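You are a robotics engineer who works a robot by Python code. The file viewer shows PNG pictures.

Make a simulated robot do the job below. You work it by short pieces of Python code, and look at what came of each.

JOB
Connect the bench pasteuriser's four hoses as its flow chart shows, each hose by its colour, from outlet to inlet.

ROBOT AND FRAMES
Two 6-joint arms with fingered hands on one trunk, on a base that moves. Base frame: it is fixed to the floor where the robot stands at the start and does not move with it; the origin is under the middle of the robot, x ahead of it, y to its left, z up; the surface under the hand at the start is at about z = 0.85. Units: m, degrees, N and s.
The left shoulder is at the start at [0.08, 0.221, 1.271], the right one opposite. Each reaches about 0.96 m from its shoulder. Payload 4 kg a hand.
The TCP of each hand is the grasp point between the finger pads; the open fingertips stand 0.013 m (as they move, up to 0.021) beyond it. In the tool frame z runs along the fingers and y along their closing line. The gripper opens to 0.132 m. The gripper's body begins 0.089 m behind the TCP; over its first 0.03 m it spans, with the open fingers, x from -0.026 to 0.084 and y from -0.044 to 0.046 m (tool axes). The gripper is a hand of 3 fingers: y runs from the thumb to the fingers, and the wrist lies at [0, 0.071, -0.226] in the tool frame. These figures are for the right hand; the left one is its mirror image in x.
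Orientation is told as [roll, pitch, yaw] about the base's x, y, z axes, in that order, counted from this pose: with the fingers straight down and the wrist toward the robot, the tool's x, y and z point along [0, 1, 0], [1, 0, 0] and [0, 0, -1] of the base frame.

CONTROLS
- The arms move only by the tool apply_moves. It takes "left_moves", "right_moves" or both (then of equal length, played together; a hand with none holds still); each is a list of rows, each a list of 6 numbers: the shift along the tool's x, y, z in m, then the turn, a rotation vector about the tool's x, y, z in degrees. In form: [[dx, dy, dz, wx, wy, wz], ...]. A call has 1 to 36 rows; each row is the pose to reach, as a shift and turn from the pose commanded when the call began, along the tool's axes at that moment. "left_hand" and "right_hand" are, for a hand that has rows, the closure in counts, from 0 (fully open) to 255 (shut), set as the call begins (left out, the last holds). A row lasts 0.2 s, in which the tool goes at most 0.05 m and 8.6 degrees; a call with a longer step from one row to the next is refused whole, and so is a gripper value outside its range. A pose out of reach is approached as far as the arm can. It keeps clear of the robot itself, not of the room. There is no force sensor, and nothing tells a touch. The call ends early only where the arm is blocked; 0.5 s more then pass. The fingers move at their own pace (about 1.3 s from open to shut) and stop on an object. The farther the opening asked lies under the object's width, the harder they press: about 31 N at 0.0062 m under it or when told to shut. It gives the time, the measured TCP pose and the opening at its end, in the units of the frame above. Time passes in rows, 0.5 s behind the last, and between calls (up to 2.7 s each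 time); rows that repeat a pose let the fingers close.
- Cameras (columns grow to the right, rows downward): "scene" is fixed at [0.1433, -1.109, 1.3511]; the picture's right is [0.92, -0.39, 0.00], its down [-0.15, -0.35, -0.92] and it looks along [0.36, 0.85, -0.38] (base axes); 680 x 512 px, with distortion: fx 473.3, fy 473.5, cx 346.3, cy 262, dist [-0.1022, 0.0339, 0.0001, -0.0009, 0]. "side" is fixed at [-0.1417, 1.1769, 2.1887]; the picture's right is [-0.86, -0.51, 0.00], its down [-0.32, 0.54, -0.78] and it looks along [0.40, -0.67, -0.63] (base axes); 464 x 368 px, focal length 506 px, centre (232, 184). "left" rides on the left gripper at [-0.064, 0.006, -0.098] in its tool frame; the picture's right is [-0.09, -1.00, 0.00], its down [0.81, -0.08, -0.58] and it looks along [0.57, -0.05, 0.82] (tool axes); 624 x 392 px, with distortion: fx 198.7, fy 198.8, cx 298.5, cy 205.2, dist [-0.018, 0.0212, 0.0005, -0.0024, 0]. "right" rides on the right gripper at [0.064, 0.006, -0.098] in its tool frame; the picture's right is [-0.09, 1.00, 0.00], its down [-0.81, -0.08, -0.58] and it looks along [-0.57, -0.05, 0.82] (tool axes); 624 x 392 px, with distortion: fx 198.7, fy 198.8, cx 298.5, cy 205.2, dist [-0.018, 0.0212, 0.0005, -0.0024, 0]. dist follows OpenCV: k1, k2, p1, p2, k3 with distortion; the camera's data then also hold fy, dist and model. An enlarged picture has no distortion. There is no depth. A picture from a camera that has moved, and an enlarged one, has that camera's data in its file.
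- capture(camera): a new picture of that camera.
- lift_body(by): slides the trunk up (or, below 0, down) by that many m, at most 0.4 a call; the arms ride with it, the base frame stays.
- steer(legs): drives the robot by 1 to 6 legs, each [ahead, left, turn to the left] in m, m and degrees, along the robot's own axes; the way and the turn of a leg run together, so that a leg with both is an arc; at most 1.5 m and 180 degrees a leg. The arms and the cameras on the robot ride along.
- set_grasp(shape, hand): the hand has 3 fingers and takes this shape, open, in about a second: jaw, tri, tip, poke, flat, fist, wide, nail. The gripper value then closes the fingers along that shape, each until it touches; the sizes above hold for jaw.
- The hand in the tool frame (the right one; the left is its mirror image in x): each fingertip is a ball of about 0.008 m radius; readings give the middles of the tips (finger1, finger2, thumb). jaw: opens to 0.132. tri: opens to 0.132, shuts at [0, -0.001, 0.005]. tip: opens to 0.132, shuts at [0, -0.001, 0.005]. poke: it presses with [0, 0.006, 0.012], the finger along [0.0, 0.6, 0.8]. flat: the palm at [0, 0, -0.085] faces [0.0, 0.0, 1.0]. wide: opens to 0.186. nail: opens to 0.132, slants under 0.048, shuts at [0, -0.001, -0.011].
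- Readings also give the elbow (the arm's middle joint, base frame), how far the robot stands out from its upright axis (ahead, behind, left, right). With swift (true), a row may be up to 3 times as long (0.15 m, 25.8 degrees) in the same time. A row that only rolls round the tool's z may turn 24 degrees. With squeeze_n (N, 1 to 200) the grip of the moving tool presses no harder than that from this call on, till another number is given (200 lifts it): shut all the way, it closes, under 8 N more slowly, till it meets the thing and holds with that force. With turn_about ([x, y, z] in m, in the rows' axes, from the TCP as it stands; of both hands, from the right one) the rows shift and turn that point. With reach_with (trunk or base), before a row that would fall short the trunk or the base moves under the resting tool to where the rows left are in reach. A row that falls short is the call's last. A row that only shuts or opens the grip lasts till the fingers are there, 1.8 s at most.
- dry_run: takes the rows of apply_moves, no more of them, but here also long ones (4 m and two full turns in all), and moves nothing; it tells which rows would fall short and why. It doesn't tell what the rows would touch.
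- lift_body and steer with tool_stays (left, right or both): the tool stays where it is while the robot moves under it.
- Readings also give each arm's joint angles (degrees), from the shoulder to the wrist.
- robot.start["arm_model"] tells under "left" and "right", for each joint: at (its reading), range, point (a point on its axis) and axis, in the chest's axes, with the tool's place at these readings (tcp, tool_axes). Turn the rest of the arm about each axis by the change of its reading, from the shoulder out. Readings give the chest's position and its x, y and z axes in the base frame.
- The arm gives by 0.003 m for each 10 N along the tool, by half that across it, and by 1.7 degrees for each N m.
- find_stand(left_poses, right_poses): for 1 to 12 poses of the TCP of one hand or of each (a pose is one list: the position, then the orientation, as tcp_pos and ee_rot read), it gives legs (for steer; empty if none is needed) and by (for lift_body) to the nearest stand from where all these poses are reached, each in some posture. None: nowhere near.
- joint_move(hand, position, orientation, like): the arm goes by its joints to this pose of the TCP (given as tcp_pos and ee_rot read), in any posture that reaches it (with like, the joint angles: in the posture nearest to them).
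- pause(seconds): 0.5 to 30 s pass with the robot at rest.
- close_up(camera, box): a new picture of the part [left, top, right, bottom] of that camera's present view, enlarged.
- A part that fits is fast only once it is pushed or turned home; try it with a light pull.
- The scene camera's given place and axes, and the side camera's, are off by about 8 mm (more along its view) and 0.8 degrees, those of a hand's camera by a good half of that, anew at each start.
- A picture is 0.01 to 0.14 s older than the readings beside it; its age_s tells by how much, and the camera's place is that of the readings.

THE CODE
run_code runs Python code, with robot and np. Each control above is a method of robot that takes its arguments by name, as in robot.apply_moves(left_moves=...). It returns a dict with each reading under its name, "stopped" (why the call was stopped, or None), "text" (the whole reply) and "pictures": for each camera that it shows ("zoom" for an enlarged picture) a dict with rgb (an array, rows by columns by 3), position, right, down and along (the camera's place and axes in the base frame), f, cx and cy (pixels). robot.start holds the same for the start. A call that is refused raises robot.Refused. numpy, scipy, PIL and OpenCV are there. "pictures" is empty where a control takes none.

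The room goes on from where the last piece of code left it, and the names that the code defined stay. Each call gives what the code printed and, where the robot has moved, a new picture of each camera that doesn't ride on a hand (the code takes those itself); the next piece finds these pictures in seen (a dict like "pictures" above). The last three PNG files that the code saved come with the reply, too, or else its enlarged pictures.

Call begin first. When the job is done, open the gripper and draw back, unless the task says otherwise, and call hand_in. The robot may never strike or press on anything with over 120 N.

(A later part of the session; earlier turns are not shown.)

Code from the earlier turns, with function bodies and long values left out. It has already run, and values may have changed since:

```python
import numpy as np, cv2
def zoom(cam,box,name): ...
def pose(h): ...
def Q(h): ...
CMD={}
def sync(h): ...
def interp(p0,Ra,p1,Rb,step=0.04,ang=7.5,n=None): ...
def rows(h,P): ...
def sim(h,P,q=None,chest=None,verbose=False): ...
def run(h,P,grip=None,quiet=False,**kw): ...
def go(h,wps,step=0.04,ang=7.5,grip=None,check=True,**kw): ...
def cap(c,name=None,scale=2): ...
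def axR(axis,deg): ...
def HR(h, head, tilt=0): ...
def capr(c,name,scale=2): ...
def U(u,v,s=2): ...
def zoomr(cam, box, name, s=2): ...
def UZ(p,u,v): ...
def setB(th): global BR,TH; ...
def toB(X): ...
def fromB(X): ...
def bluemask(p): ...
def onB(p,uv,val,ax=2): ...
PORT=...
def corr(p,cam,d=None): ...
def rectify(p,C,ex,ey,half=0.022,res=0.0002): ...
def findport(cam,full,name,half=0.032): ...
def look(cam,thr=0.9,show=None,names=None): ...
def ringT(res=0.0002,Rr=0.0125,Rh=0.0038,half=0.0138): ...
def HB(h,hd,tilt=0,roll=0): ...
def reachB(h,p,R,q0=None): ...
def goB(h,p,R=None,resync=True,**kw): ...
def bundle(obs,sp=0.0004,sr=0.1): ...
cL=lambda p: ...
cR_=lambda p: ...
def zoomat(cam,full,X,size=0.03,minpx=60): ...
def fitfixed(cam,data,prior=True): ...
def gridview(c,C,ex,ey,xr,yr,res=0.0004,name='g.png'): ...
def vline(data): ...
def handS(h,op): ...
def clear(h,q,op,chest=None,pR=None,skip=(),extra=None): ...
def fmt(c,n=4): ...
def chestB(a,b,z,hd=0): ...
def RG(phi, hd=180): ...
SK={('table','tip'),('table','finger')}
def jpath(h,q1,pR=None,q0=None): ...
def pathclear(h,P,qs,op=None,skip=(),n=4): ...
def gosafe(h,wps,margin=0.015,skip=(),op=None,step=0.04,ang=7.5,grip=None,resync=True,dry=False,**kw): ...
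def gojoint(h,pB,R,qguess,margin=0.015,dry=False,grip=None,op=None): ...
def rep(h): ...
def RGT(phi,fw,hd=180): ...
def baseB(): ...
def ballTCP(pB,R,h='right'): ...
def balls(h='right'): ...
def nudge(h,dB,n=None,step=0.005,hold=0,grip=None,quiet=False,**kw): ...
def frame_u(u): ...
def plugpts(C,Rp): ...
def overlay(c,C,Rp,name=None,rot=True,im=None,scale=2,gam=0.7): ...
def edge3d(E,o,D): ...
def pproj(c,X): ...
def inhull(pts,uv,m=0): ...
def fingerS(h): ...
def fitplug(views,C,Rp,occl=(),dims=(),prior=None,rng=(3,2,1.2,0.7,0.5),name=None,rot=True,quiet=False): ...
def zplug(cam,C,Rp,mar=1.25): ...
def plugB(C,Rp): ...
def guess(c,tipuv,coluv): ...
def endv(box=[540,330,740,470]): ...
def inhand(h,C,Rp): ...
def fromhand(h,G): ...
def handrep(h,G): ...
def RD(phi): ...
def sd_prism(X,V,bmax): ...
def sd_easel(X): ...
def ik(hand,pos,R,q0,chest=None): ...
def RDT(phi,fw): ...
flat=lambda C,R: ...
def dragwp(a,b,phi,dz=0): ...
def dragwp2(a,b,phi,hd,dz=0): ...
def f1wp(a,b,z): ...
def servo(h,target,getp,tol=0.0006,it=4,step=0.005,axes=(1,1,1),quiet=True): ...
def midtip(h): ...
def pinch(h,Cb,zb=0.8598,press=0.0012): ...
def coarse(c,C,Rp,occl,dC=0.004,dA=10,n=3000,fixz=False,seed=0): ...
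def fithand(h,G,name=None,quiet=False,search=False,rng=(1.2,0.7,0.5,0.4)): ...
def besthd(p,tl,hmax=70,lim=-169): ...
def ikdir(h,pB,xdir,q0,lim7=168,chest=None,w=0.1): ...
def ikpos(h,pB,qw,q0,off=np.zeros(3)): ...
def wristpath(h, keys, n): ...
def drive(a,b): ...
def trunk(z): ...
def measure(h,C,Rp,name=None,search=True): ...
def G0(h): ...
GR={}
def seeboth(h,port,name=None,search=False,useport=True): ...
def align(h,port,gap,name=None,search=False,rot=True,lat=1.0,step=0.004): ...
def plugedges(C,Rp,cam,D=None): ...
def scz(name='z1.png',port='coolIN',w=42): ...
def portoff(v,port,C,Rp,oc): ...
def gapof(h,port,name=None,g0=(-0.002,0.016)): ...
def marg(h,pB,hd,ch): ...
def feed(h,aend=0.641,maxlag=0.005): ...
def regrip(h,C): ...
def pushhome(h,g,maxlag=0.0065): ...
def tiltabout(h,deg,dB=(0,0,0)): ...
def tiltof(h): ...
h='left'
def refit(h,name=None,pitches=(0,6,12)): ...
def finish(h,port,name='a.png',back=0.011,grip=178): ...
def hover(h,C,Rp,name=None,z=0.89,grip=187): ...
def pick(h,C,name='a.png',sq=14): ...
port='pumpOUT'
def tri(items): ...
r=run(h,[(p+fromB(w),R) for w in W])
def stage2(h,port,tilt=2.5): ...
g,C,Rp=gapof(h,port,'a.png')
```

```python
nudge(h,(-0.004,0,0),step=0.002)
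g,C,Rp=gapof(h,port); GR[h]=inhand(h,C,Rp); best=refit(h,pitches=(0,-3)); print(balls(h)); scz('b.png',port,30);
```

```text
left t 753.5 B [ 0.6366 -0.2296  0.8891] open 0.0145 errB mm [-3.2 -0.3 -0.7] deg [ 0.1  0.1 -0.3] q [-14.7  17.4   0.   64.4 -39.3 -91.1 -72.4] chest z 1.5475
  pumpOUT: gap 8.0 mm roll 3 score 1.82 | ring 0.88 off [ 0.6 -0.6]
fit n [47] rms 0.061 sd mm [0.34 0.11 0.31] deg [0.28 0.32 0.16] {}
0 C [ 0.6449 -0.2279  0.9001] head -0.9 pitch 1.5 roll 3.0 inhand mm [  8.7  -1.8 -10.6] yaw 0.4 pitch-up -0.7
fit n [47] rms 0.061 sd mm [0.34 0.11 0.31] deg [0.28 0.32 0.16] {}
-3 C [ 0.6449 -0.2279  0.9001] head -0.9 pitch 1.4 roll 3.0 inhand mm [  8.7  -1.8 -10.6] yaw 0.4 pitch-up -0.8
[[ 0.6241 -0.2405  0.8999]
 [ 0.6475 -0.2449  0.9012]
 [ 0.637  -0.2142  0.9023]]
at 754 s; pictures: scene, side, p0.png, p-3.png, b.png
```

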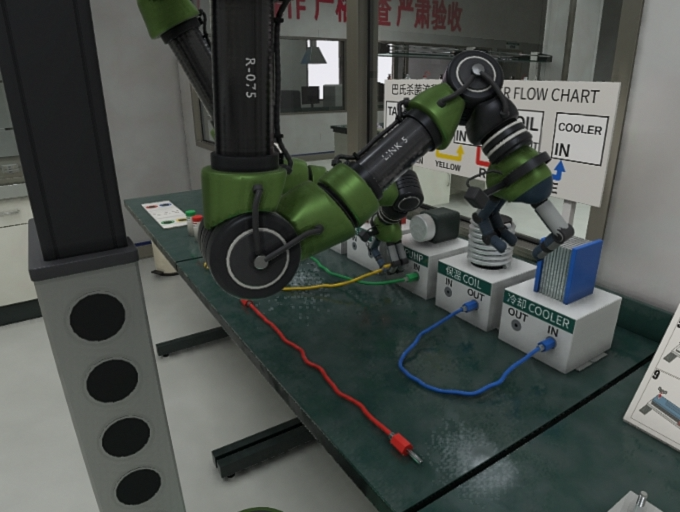

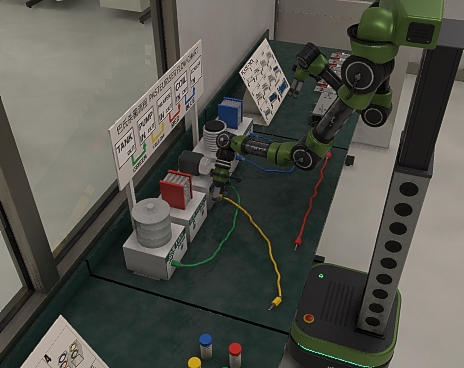

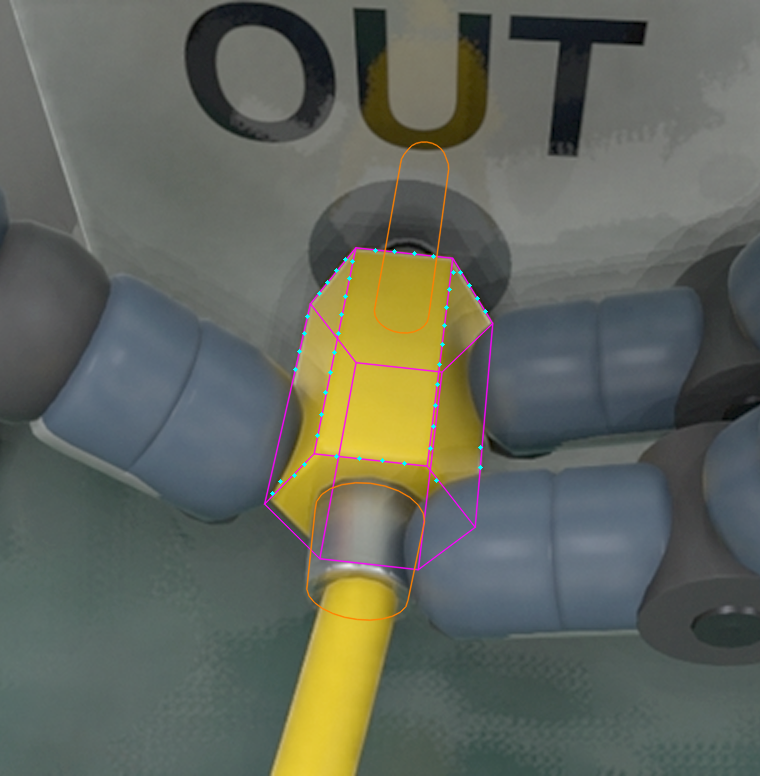

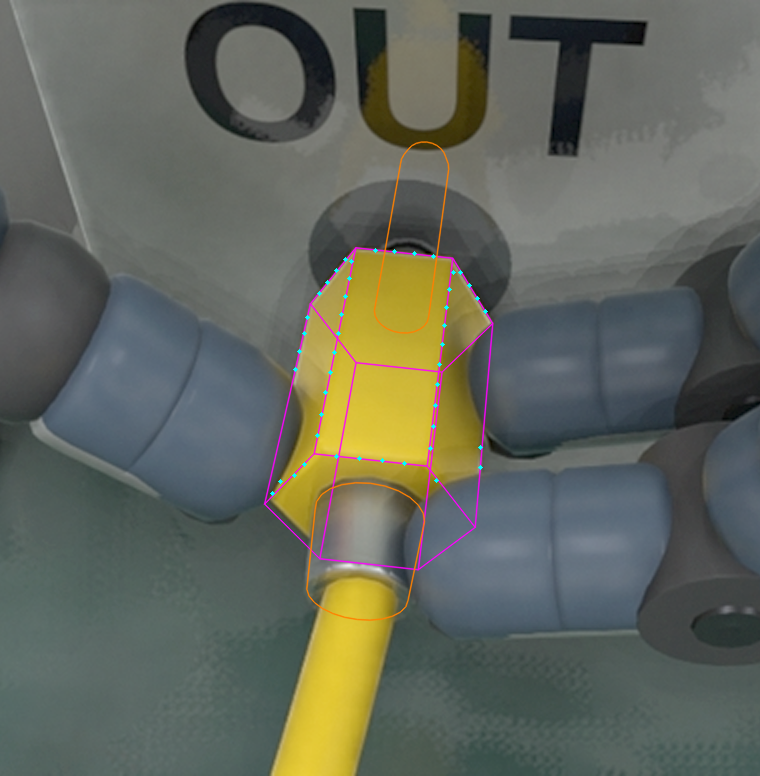

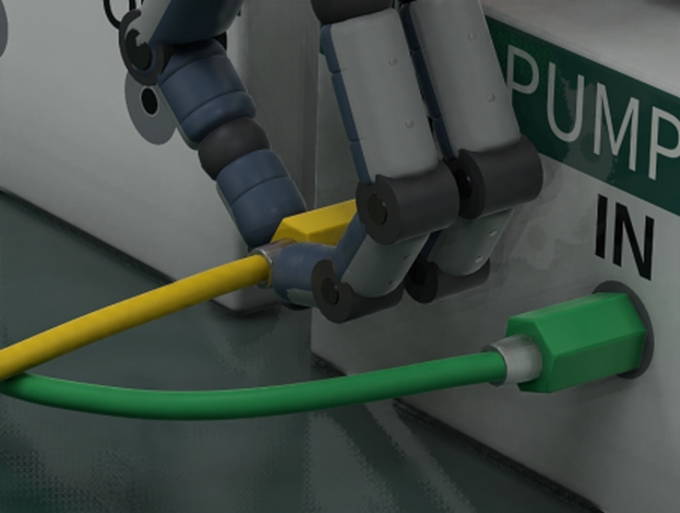

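```python
nudge(h,(0,-0.0005,0.0012))
def press(h,port,maxlag=0.008,n=10):
    for i in range(n):
        lag=toB(CMD[h][0]-pose(h)[0])[0]
        d=min(0.002,maxlag-lag)
        nudge(h,(max(d,0),0,0),hold=2,quiet=True); g,C,Rp=gapof(h,port,'a.png',g0=(-0.003,0.014))
        e=toB(pose(h)[0]-CMD[h][0]); print('   a %.4f'%toB(pose(h)[0])[0],np.round(e*1000,1))
        if g<0.0006 and -e[0]>0.0055: break
    return g
g=press(h,port,n=7)
```

```text
left t 754.1 B [ 0.6365 -0.2296  0.8894] open 0.0143 errB mm [-3.3  0.2 -1.6] deg [ 0.2  0.1 -0.1] q [-14.8  17.3   0.   64.7 -39.3 -91.3 -72.5] chest z 1.5481
  pumpOUT: gap 7.8 mm roll 0 score 1.82 | ring 0.90 off [-0.8 -1. ]
   a 0.6368 [-5.  -0.1 -1.4]
  pumpOUT: gap 7.0 mm roll 3 score 1.82 | ring 0.89 off [ 0.4 -0.4]
   a 0.6374 [-6.4 -0.5 -0.5]
  pumpOUT: gap 4.8 mm roll 0 score 1.84 | ring 0.91 off [0.6 0. ]
   a 0.6398 [-5.5 -0.5 -0.2]
  pumpOUT: gap 3.0 mm roll 0 score 1.83 | ring 0.93 off [-1.4  0. ]
   a 0.6413 [-6.1 -0.3 -0.8]
  pumpOUT: gap 0.8 mm roll 0 score 1.85 | ring 0.91 off [-0.2  0.4]
   a 0.6436 [-5.6  0.4  0. ]
  pumpOUT: gap 0.0 mm roll 0 score 1.81 | ring 0.88 off [-0.4  0. ]
   a 0.6459 [-5.3 -0.4 -0.4]
  pumpOUT: gap 0.5 mm roll 3 score 1.81 | ring 0.88 off [-0.4  0. ]
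   a 0.6462 [-7.1 -0.6 -0.5]
at 759 s; pictures: scene, side, a.png
```

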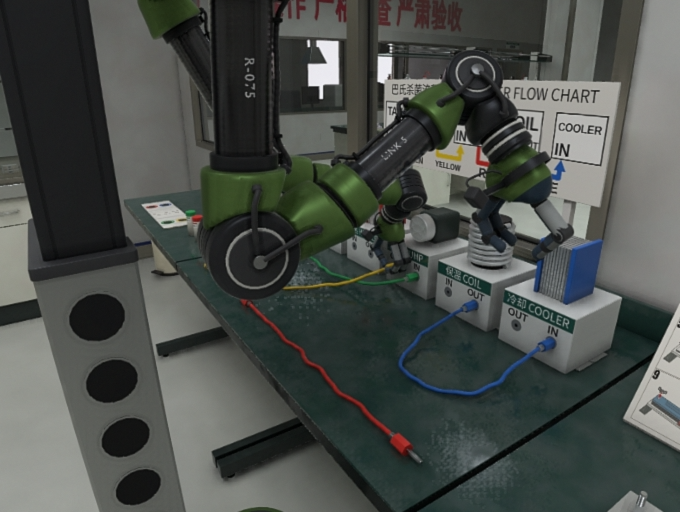

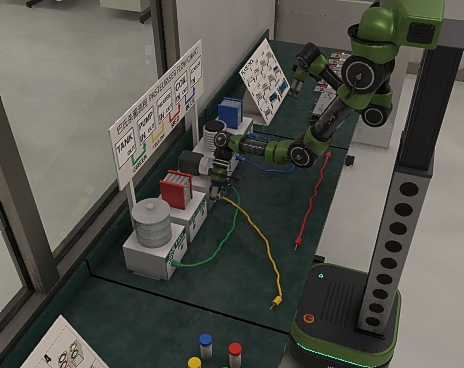

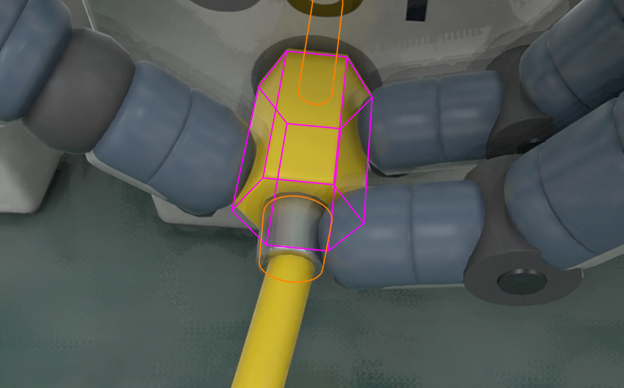

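```python
nudge(h,(-0.007,0,0),step=0.003,quiet=True); nudge(h,(0,0,0),grip=200,hold=2,quiet=True); nudge(h,(-0.005,0,0),quiet=True)
g,C,Rp=gapof(h,port,'b.png',g0=(-0.003,0.006)); sync(h)
e=servo(h,(0.6405,toB(PORT[port])[1],0.9008),lambda:midtip(h),tol=0.0007,it=2)
nudge(h,(0,0,0),grip=255,squeeze_n=20,hold=2); sync(h); g,C,Rp=gapof(h,port,g0=(-0.003,0.006))
g=press(h,port,n=5)
```

```text
pumpOUT: gap -0.7 mm roll 3 score 2.18 | ring 0.86 off [-0.6 -0.6]
left t 765.5 B [ 0.6426 -0.2303  0.8913] open 0.0143 errB mm [ 0.4 -1.5  1.4] deg [-0.  -0.  -0.2] q [-14.7  18.    0.   63.9 -39.2 -91.2 -72.2] chest z 1.5475
  pumpOUT: gap -0.5 mm roll 0 score 1.80 | ring 0.91 off [-0.2  0. ]
  pumpOUT: gap 0.0 mm roll 0 score 1.87 | ring 0.90 off [-0.2  0. ]
   a 0.6419 [-2.6  1.5 -1. ]
  pumpOUT: gap -0.2 mm roll 0 score 1.86 | ring 0.90 off [-0.8  0. ]
   a 0.6424 [-4.2 -0.1 -0.3]
  pumpOUT: gap -0.2 mm roll 0 score 1.83 | ring 0.87 off [-1.   1.2]
   a 0.6438 [-4.8  1.3 -0.7]
  pumpOUT: gap -0.2 mm roll 0 score 1.78 | ring 0.85 off [-1.2  1.4]
   a 0.6442 [-6.4  1.1 -0.7]
at 769 s; pictures: scene, side, b.png, a.png
```

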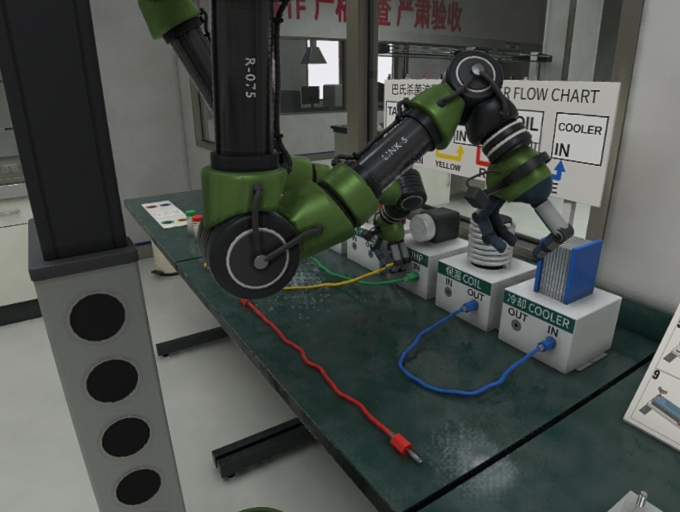

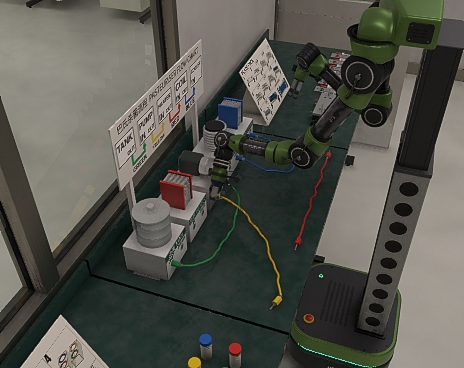

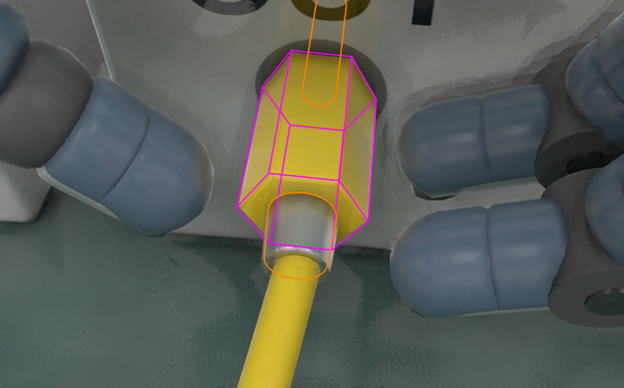

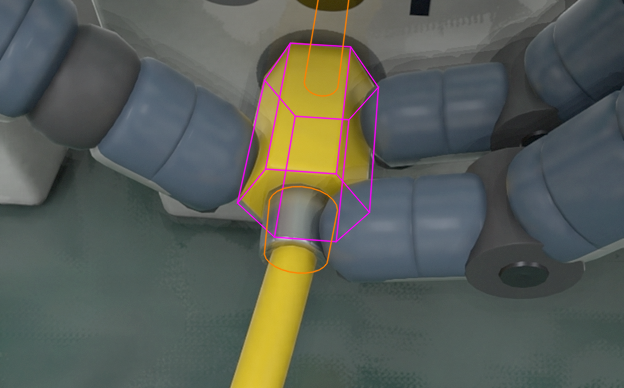

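```python
finish(h,port,grip=188)
r=gosafe(h,[((0.56,-0.21,0.98),HB(h,5,3)),((0.42,-0.02,1.0),HB(h,70,5))],skip=SK,margin=0.004); assert r and not r['stopped']
scz('b.png',port,45); pL=capr(h,'c.png')
```

```text
left t 769.9 B [ 0.6436 -0.2303  0.8909] open 0.0137 errB mm [ 1.4  0.  -0.4] deg [0. 0. 0.] q [-14.7  18.1   0.   64.  -39.2 -91.2 -72.2] chest z 1.5468
  pumpOUT: gap 0.0 mm roll 0 score 1.85 | ring 0.90 off [-0.4 -0.4]
left t 770.9 B [ 0.6447 -0.2294  0.8911] open 0.0138 errB mm [-5.   0.9 -0.2] deg [0.1 0.2 0.1] q [-14.6  19.    0.   62.3 -39.2 -90.8 -72.1] chest z 1.5479
  pumpOUT: gap -0.2 mm roll 3 score 2.24 | ring 0.88 off [-0.2 -2.2]
left t 775.7 B [ 0.6285 -0.2295  0.9248] open 0.0352 errB mm [-1.7  0.8 -1.5] deg [ 0.1 -0.   0.3] q [-15.1  14.5   0.   74.6 -39.5 -97.  -76.5] chest z 1.5473
  pumpOUT: gap -0.5 mm roll 3 score 2.06 | ring 0.86 off [-0.2 -0.8]
plan left 12 rows ik 0.0442 jump 8 end [  23.  -13.    0.  116.  -33. -115.  -56.] pump/finger:38 pump/tip:39 pumpT/palm:40 pumpT/finger:43
NOT RUN
Traceback (most recent call last):
  File "code171", line 2, in <module>
    r=gosafe(h,[((0.56,-0.21,0.98),HB(h,5,3)),((0.42,-0.02,1.0),HB(h,70,5))],skip=SK,margin=0.004); assert r and not r['stopped']
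                                                                                                           ^^^^^^^^^^^^^^^^^^^^^^
AssertionError
at 776 s; pictures: scene, side, a.png
```

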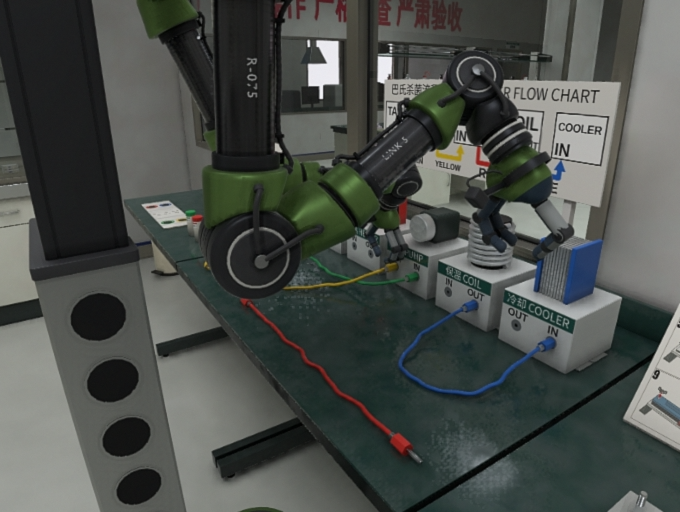

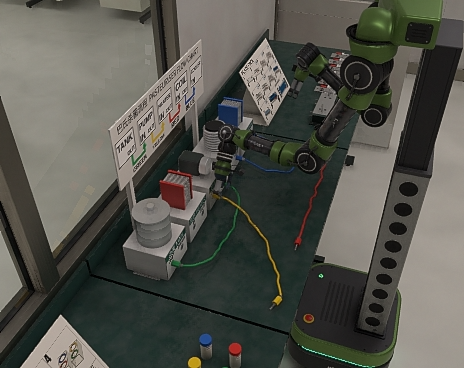

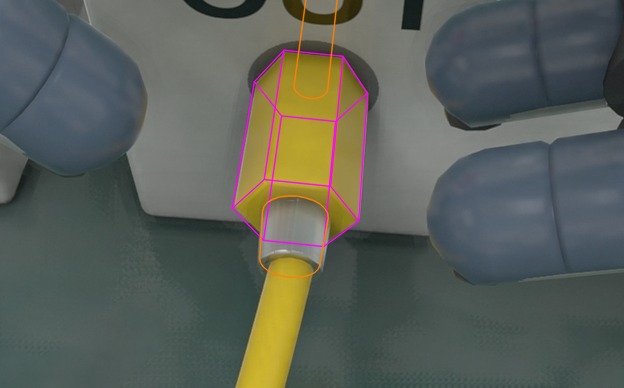

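```python
r=gosafe(h,[((0.56,-0.21,0.98),HB(h,5,8))],skip=SK,margin=0.004); assert r and not r['stopped']
vs=corr(zoom('side',[245,225,325,320],'a.png'),'side'); print(vs['rgb'].shape)
```

```text
plan left 3 rows ik 0.0 jump 9 end [ -16.    1.    0.  100.  -42. -106.  -77.] pump/finger:38 pump/tip:39 pumpT/finger:43 pumpT/palm:44
left t 776.8 B [ 0.5596 -0.209   0.9806] open 0.0352 errB mm [-0.4  1.   0.6] deg [-0.2 -0.   0.1] q [ -15.7    0.8    0.   100.8  -41.5 -105.8  -76.7] chest z 1.5482
(368, 464, 3)
at 777 s; pictures: scene, side, a.png
```

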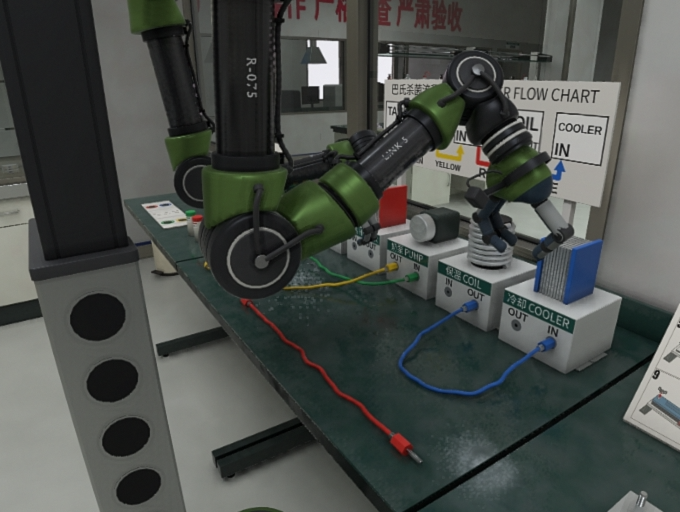

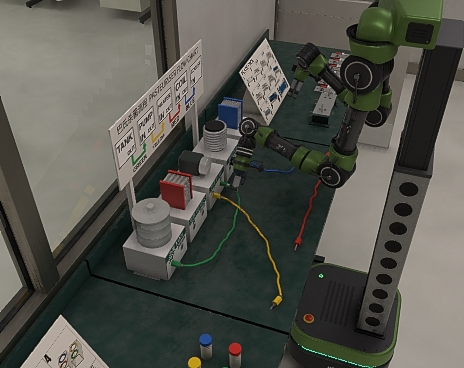

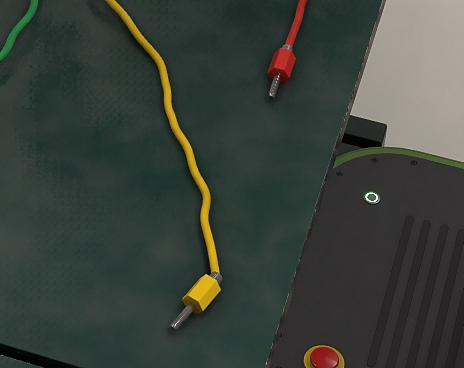

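```python
Cyl,Ryl=guess(vs,(173,327),(217,274)); print(plugB(Cyl,Ryl))
Crl,Rrl=guess(vs,(272,96),(288,46)); print(plugB(Crl,Rrl))
u=toB(Ryl[:,0]); hd=np.degrees(np.arctan2(u[1],u[0]))
for z in (1.5,1.55,1.575):
    ch=chestB(0.079,-0.395,z); print(z,marg('left',(toB(Cyl)[0],toB(Cyl)[1],0.85),hd,ch),marg('left',(toB(Cyl)[0],toB(Cyl)[1],0.9),hd,ch)[0],marg('left',(0.645,-0.039,0.889),0,ch))
```

```text
C [0.2921 0.1535 0.859 ] head 73.4 pitch 0.0 roll 0.0
C [ 0.294  -0.1326  0.859 ] head 91.6 pitch 0.0 roll 0.0
1.5 (np.float64(16.118883781500813), array([ 57.1995,  -1.8626,   0.    ,  89.9121, -38.8038, -98.8811, -76.2968])) 9.615092142842514 (np.float64(30.042009033141426), array([  7.6449,  17.055 ,   0.    ,  72.6059, -39.7573, -84.958 , -95.7591]))
1.55 (np.float64(22.94230624072911), array([ 57.218 ,  -0.1342,   0.    ,  79.4805, -38.2875, -92.0577, -70.8666])) 16.118883781500813 (np.float64(36.496479561512714), array([  7.6449,  18.8537,   0.    ,  61.4965, -40.6692, -77.8411, -89.6834]))
1.575 (np.float64(26.551120463205052), array([ 57.2273,   1.2505,   0.    ,  73.5065, -38.2774, -88.4489, -68.0308])) 19.47828382737802 (np.float64(29.59751302468092), array([  7.6449,  20.5266,   0.    ,  54.5975, -41.5349, -73.9018, -86.1413]))
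at 777 s; pictures: none, as the robot has not moved
```

```python
r=gosafe(h,[((0.45,0.03,0.97),HB(h,30,5)),((0.292,0.1535,0.915),HB(h,73.4,2))],skip=SK,grip=188); assert r and not r['stopped']
C,Rp=measure(h,Cyl,Ryl,'a.png'); pL=capr(h,'b.png')
```

```text
plan left 13 rows ik 0.0 jump 6 end [  57.   -3.    0.   93.  -39. -100.  -77.] pump/finger:97 pump/tip:98 pumpT/finger:101 heater/tip:105
left t 780.2 B [0.2942 0.1559 0.9135] open 0.0352 errB mm [ 2.2  2.4 -1.5] deg [ 0.1 -0.2  0. ] q [ 57.1  -2.7   0.   93.8 -39.1 -99.4 -76.8] chest z 1.5467
fit n [99] rms 0.088 sd mm [0.02 0.1  0.18] deg [0.27 0.17 0.06] {}
C [0.2951 0.1552 0.8589] head 72.6 pitch 0.9 roll 1.5
at 780 s; pictures: scene, side, a.png, b.png
```

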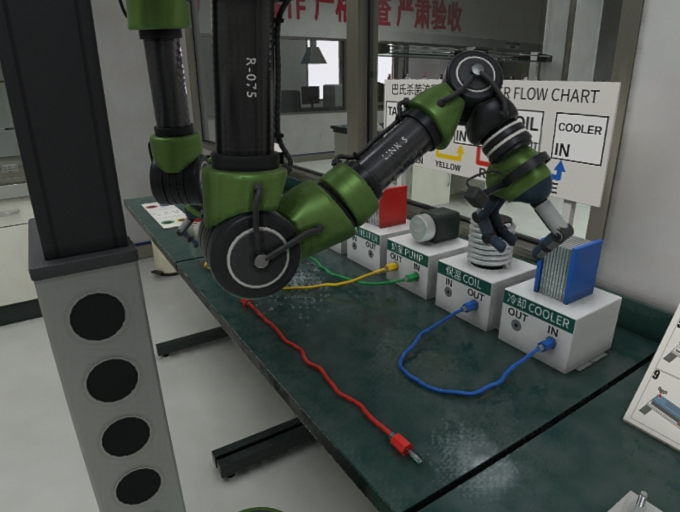

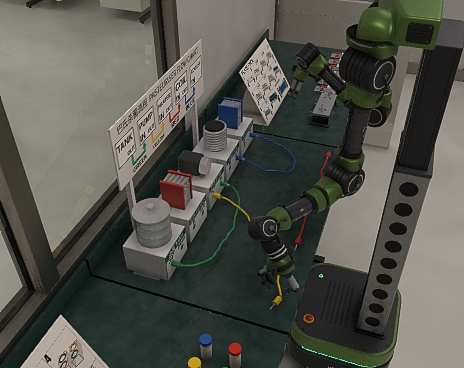

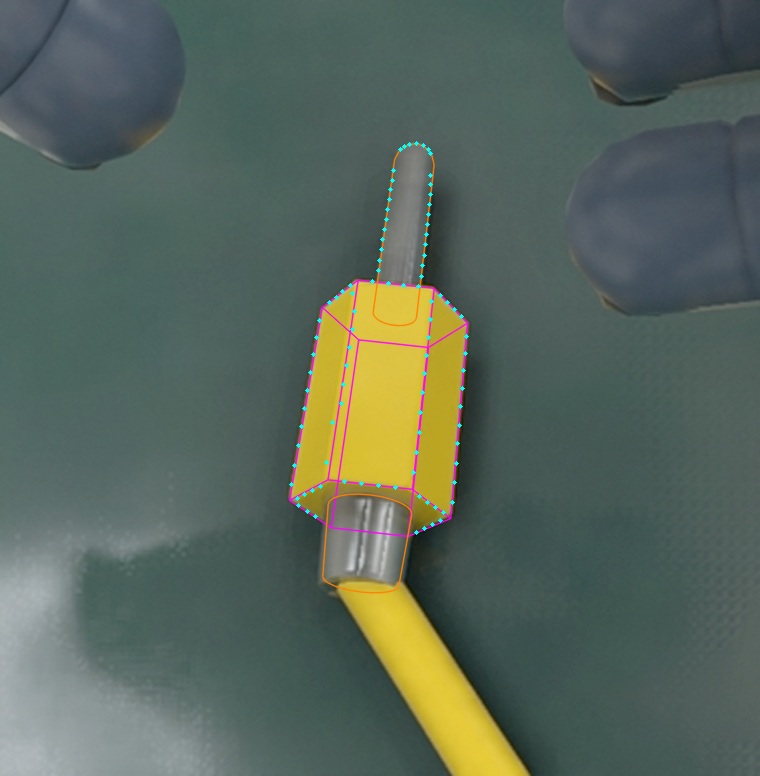

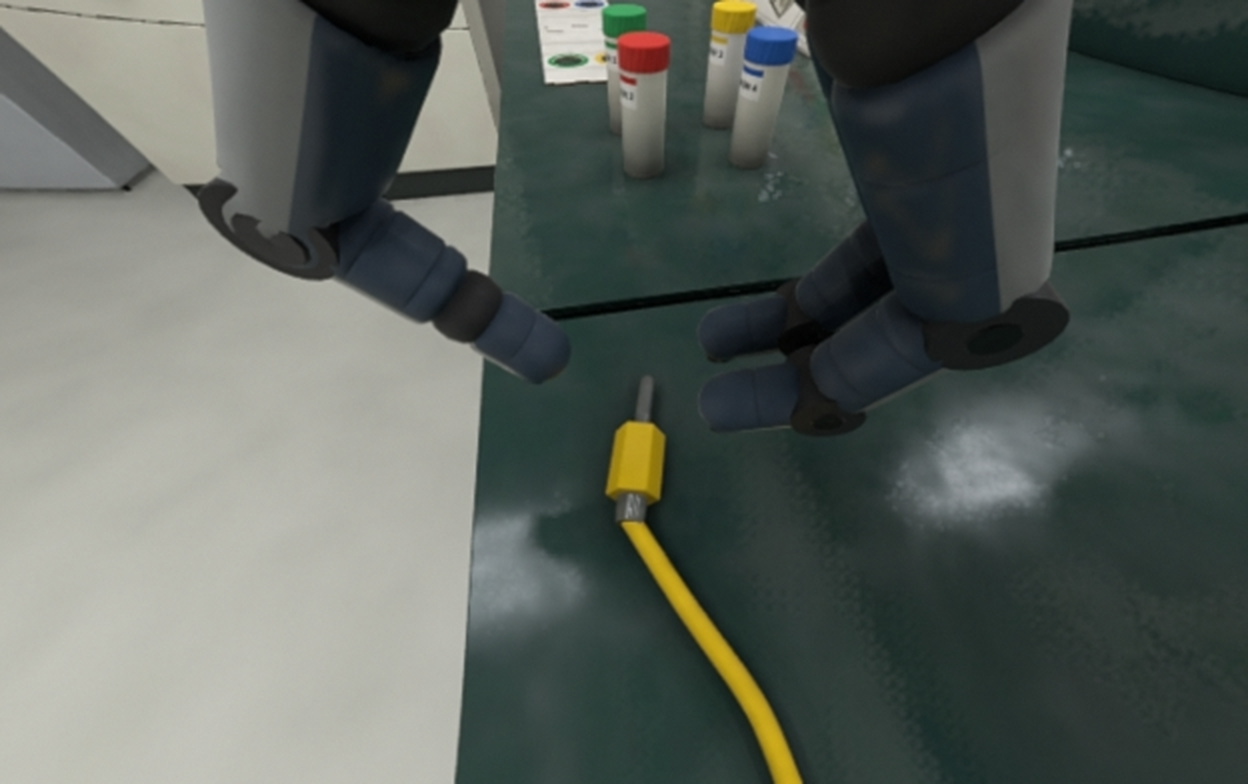

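```python
C,Rp=hover(h,C,Rp,grip=188); G=pick(h,C,sq=16); port='heatIN'
r=gosafe(h,[((0.33,0.15,0.89),HB(h,66,0)),((0.46,0.10,0.92),HB(h,42,0)),((0.565,0.02,0.93),HB(h,18,0))],skip=SK,step=0.012,ang=4); assert r and not r['stopped']
G=fithand(h,G,'b.png',search=True); capr(h,'c.png');
```

```text
plan left 1 rows ik 0.0 jump 5 end [ 57.  -2.   0.  89. -39. -96. -74.] table/palm:123 table/cam:126 table/flange:163 tubes/palm:180
left t 780.9 B [0.2952 0.1542 0.8895] open 0.0352 errB mm [ 0.1 -1.  -0.5] deg [ 0.1 -0.1 -0.1] q [ 56.8  -2.4   0.   89.5 -38.9 -96.1 -74.9] chest z 1.5467
fit n [98] rms 0.093 sd mm [0.02 0.1  0.16] deg [0.26 0.16 0.06] {}
C [0.2946 0.1567 0.8596] head 72.5 pitch 1.1 roll 1.9
down [0.8583 0.859  0.8598] [-0.0002 -0.0011 -0.0003]
shut 0.019 [0.858  0.8588 0.8607]
left t 786.5 B [0.2953 0.1567 0.8646] open 0.0172 errB mm [-0.7 -1.4  0.1] deg [-0.3  0.2 -0. ] q [ 57.   -1.3   0.   84.1 -38.8 -92.6 -72.3] chest z 1.5467
fit n [74] rms 0.091 sd mm [0.03 0.22 0.23] deg [0.29 0.16 0.08] {}
C [0.2928 0.1552 0.8784] head 73.2 pitch -0.8 roll -6.6 inhand mm [ -1.8  -2.  -13.8] yaw -0.7 pitch-up -2.6
plan left 28 rows ik 0.0 jump 2 end [ 17.  10.   0.  81. -40. -92. -90.] heater/finger:66 heater/tip:76 tank/finger:78 tank/tip:79
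left t 792.6 B [0.5651 0.0193 0.9304] open 0.0165 errB mm [ 0.1 -0.7  0.4] deg [ 0.3  0.1 -0. ] q [ 16.8   9.6   0.   82.2 -40.3 -92.  -90.3] chest z 1.5472
fit n [78] rms 0.097 sd mm [0.13 0.1  0.18] deg [0.25 0.15 0.08] {}
C [0.5637 0.0206 0.9432] head 18.5 pitch -2.0 roll -6.3 inhand mm [ -1.   -1.8 -12.8] yaw -0.5 pitch-up -2.0
at 793 s; pictures: scene, side, a.png, b.png, c.png
```

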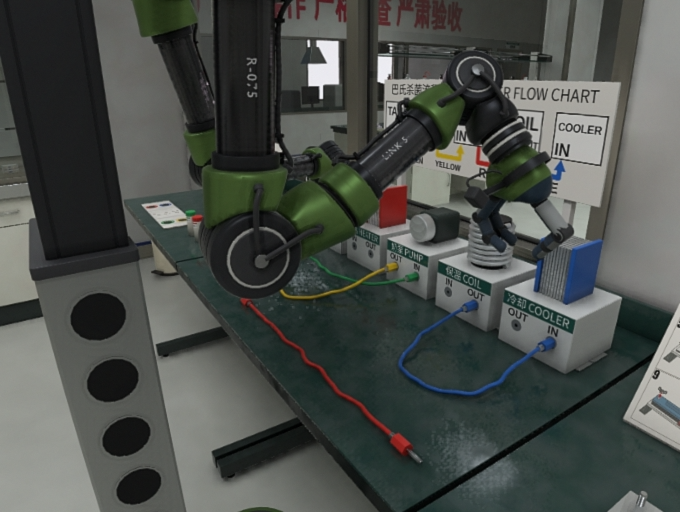

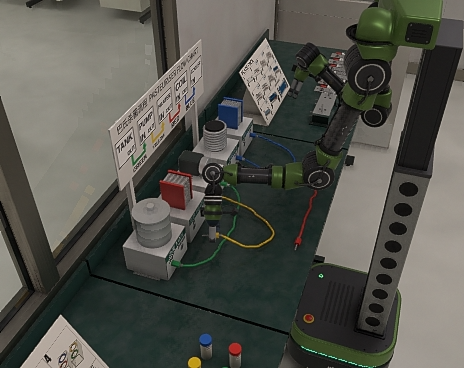

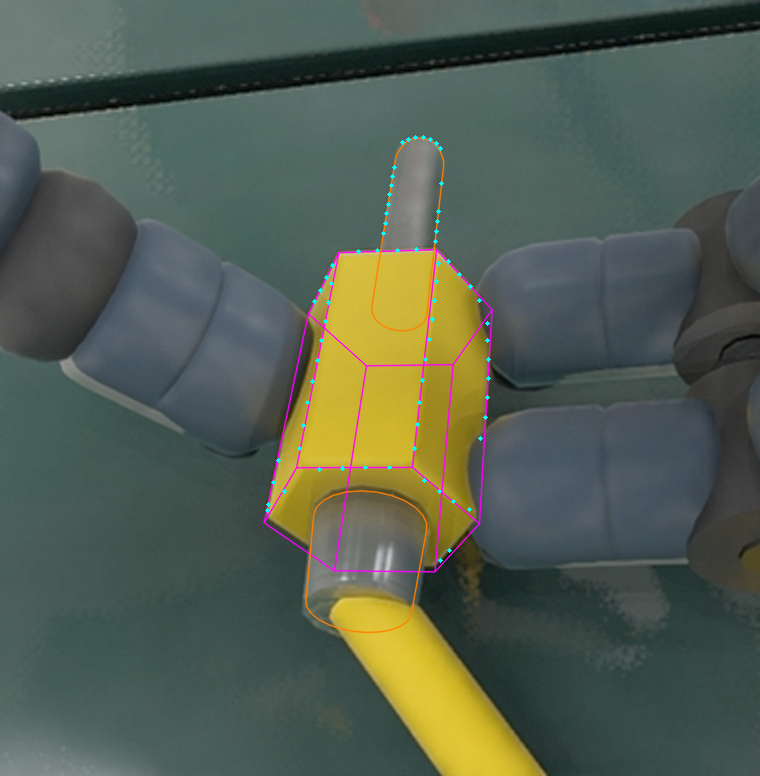

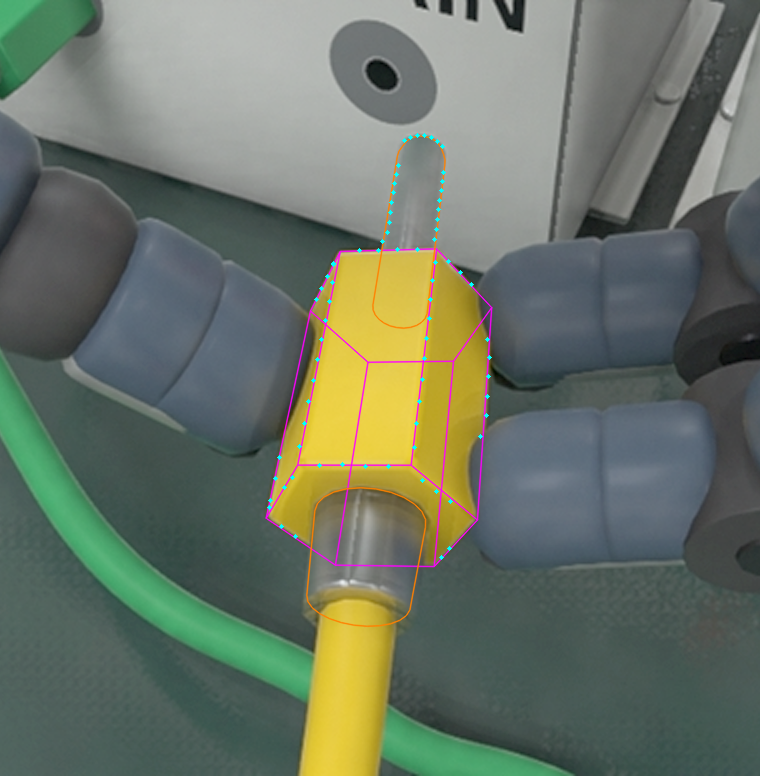

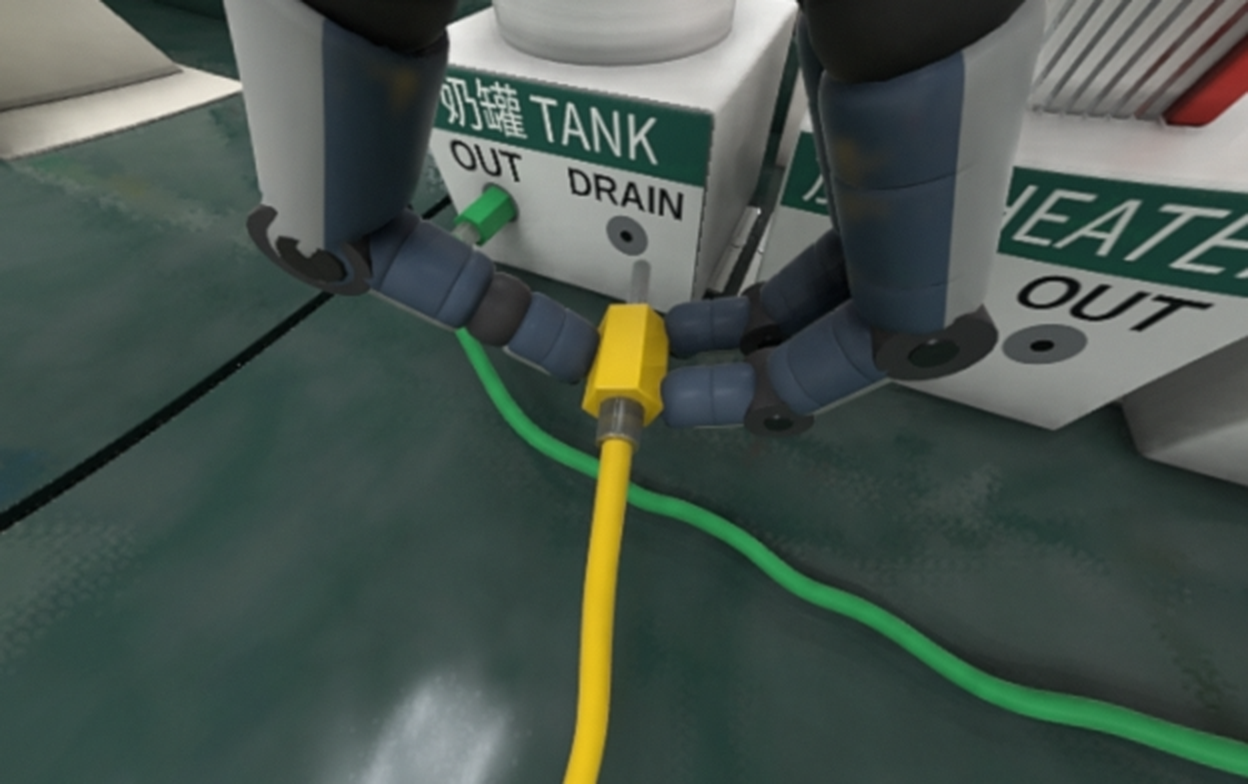

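```python
r=gosafe(h,[((0.592,-0.03,0.905),HB(h,3,2)),((0.60,-0.040,0.8885),HB(h,-0.5,2))],skip=SK,step=0.008,ang=4); assert r and not r['stopped']
GR[h]=fithand(h,G,search=True); sync(h)
align(h,port,0.010,rot=False); align(h,port,0.005,lat=0.7,rot=False); seeboth(h,port,'a.png'); rep(h); print(tiltof(h)); capr(h,'b.png');
```

```text
plan left 11 rows ik 0.0 jump 1 end [  9.   9.   0.  75. -40. -78. -92.] heater/finger:45 heater/tip:46 heater/palm:47 tank/finger:60
left t 795.3 B [ 0.5997 -0.0411  0.8889] open 0.0165 errB mm [-0.3 -1.1  0.4] deg [-0.1 -0.2  0.3] q [  8.9   8.9   0.   76.2 -39.8 -78.6 -92.5] chest z 1.5472
fit n [79] rms 0.099 sd mm [0.17 0.06 0.19] deg [0.27 0.24 0.09] {}
C [ 0.5979 -0.0386  0.9014] head 0.2 pitch 0.5 roll -6.6 inhand mm [ -1.3  -2.5 -12.6] yaw -0.4 pitch-up -1.7
fit n [78] rms 0.097 sd mm [0.14 0.05 0.17] deg [0.26 0.15 0.08] {}
  port 0.91 off [ 0.2 -0.2] | tip-port mm [-25.2   0.7   0.3] yaw 0.5 pitch -0.1 | inhand mm [ -1.2  -2.5 -12.6] yaw -0.7 pitch-up -2.3
fit n [84] rms 0.089 sd mm [0.14 0.05 0.16] deg [0.25 0.14 0.07] {}
  port 0.92 off [0.4 0. ] | tip-port mm [-10.8   0.3   0.2] yaw 0.4 pitch 0.2 | inhand mm [ -1.   -2.8 -13.8] yaw -0.6 pitch-up -2.0
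fit n [77] rms 0.086 sd mm [0.16 0.06 0.18] deg [0.26 0.15 0.08] {}
  port 0.91 off [ 1.2 -1. ] | tip-port mm [-3.6  0.5 -0. ] yaw 0.4 pitch 0.2 | inhand mm [  0.1  -2.2 -11. ] yaw -0.6 pitch-up -2.0
left t 797.2 B [ 0.6199 -0.0399  0.8891] open 0.0165 errB mm [-0.8  2.   0.6] deg [0. 0. 0.] q [  8.5  12.4   0.   71.5 -40.  -78.  -91.4] chest z 1.5472
2.1996375253360223
at 797 s; pictures: scene, side, a.png, b.png
```

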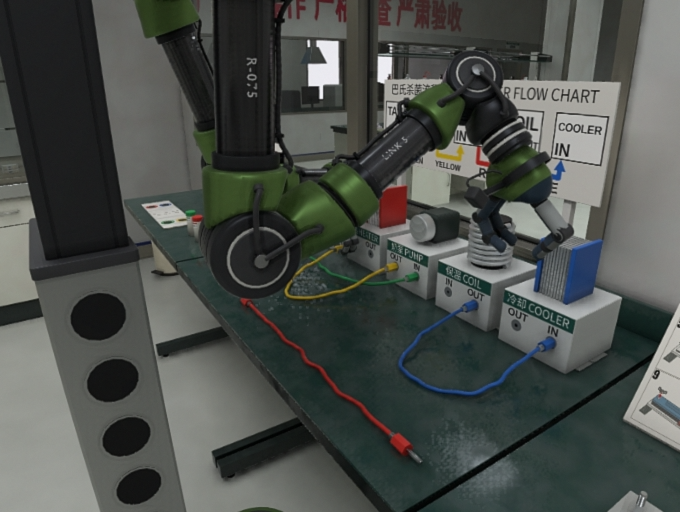

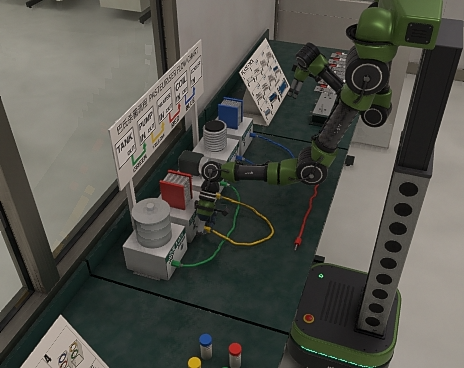

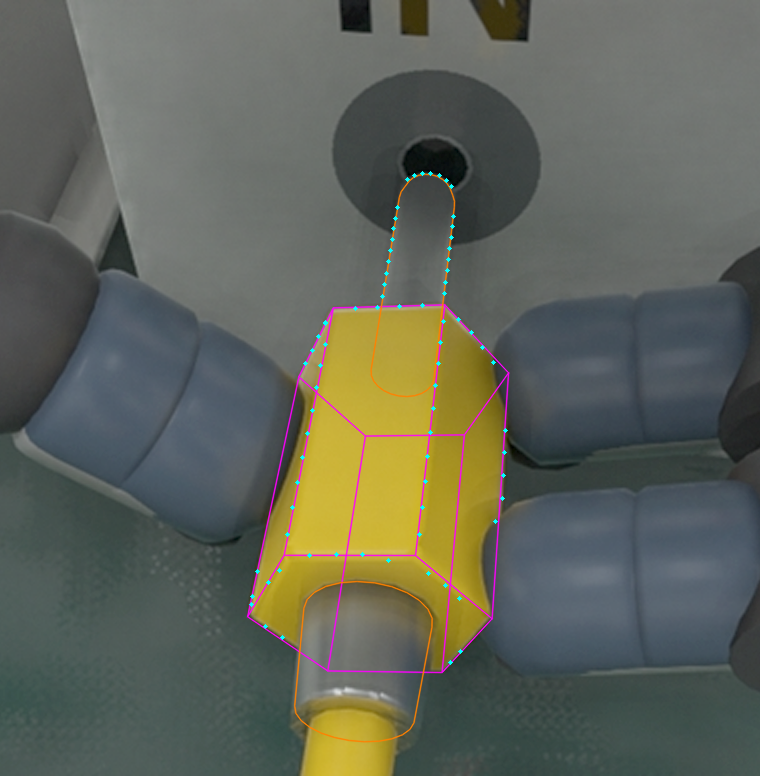

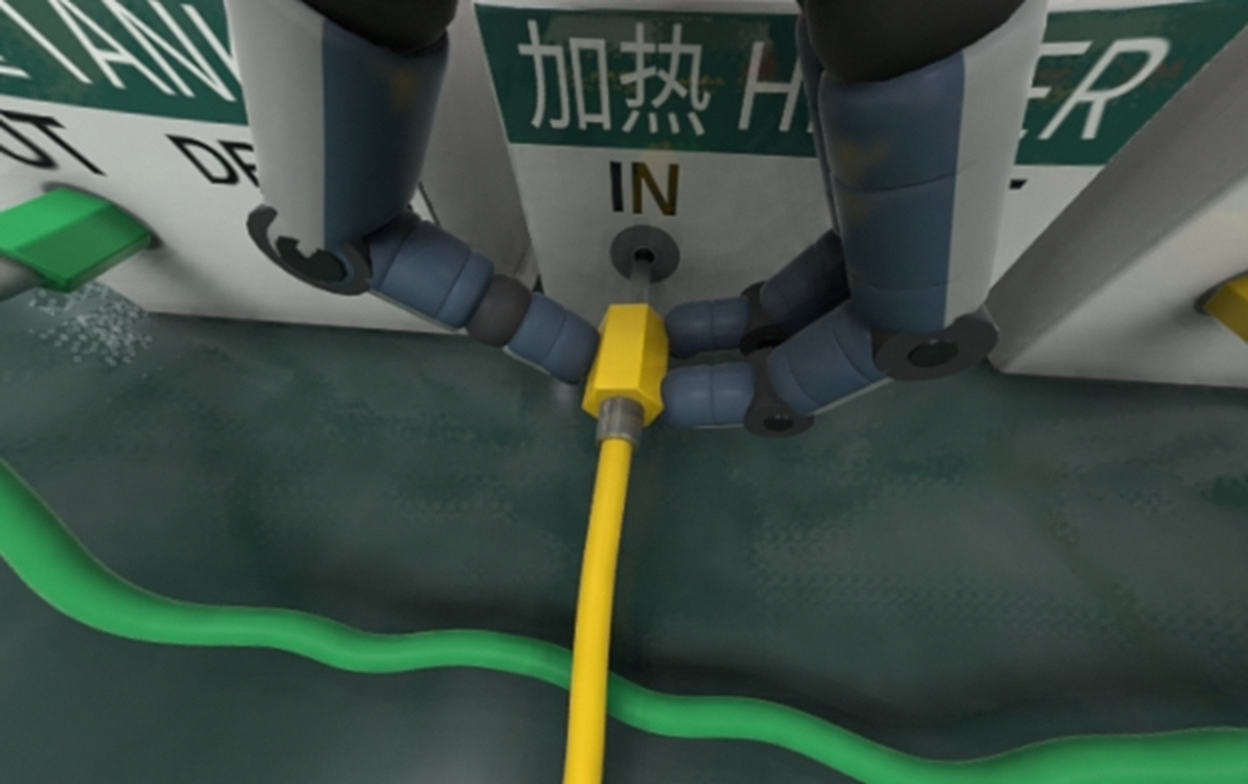

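```python
p,R=CMD[h]; W=[(0.002,-0.0003,0.0003),(0.004,-0.0003,0.0005),(0.006,-0.0003,0.0005),(0.008,-0.0003,0.0005),(0.010,-0.0003,0.0005)]
r=run(h,[(p+fromB(w),R) for w in W]); g,C,Rp=gapof(h,port,'c.png',g0=(0.012,0.03))
assert g<0.0265
ok=feed(h,0.641); g,C,Rp=gapof(h,port,'b.png',g0=(0.006,0.024))
if g<0.015: g,C,Rp=stage2(h,port)
```

```text
left t 798.8 B [ 0.6318 -0.0413  0.8888] open 0.0165 errB mm [ 1.2  0.9 -0.2] deg [0. 0. 0.] q [  8.2  14.2   0.   69.  -40.1 -77.6 -90.7] chest z 1.5472
  heatIN: gap 24.0 mm roll 54 score 1.90 | ring 0.88 off [ 0.  -1.4]
left t 800.2 B [ 0.6337 -0.04    0.8884] open 0.0164 errB mm [ 0.   2.2 -0.6] deg [0. 0. 0.] q [  8.2  14.7   0.   68.4 -40.1 -77.5 -90.6] chest z 1.5472
left t 801.6 B [ 0.6364 -0.0398  0.8885] open 0.0164 errB mm [-0.3  2.5 -0.5] deg [0. 0. 0.] q [  8.1  15.1   0.   68.  -40.1 -77.5 -90.5] chest z 1.5472
left t 802.5 B [ 0.6387 -0.0412  0.8885] open 0.0164 errB mm [-0.9  1.  -0.5] deg [-0.2  0.1 -0. ] q [  8.   15.6   0.   67.  -40.1 -77.4 -90.3] chest z 1.5486
left t 803.5 B [ 0.6424 -0.0419  0.888 ] open 0.0165 errB mm [-0.3  0.4 -1. ] deg [-0.1  0.   0.1] q [  8.   16.2   0.   66.2 -40.2 -77.1 -90. ] chest z 1.5486
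  heatIN: gap 13.0 mm roll 54 score 2.05 | ring 0.92 off [ 0.4 -1.4]
left t 805.0 B [ 0.6421 -0.042   0.8902] open 0.0316 errB mm [0.4 0.2 1.2] deg [-0.1  0.  -0. ] q [  7.9  16.1   0.   66.5 -40.2 -77.3 -90.1] chest z 1.5483
left t 806.7 B [ 0.6341 -0.0386  0.8875] open 0.0316 errB mm [ 0.1  0.5 -2. ] deg [ 0.2  0.2 -0.1] q [  8.2  14.6   0.   68.3 -40.5 -77.1 -90.3] chest z 1.5483
  heatIN: gap 13.8 mm roll 54 score 2.01 | ring 0.90 off [ 0.  -0.4]
[ 0.6384 -0.0388  0.9009]
at 807 s; pictures: scene, side, c.png, b.png, a.png
```

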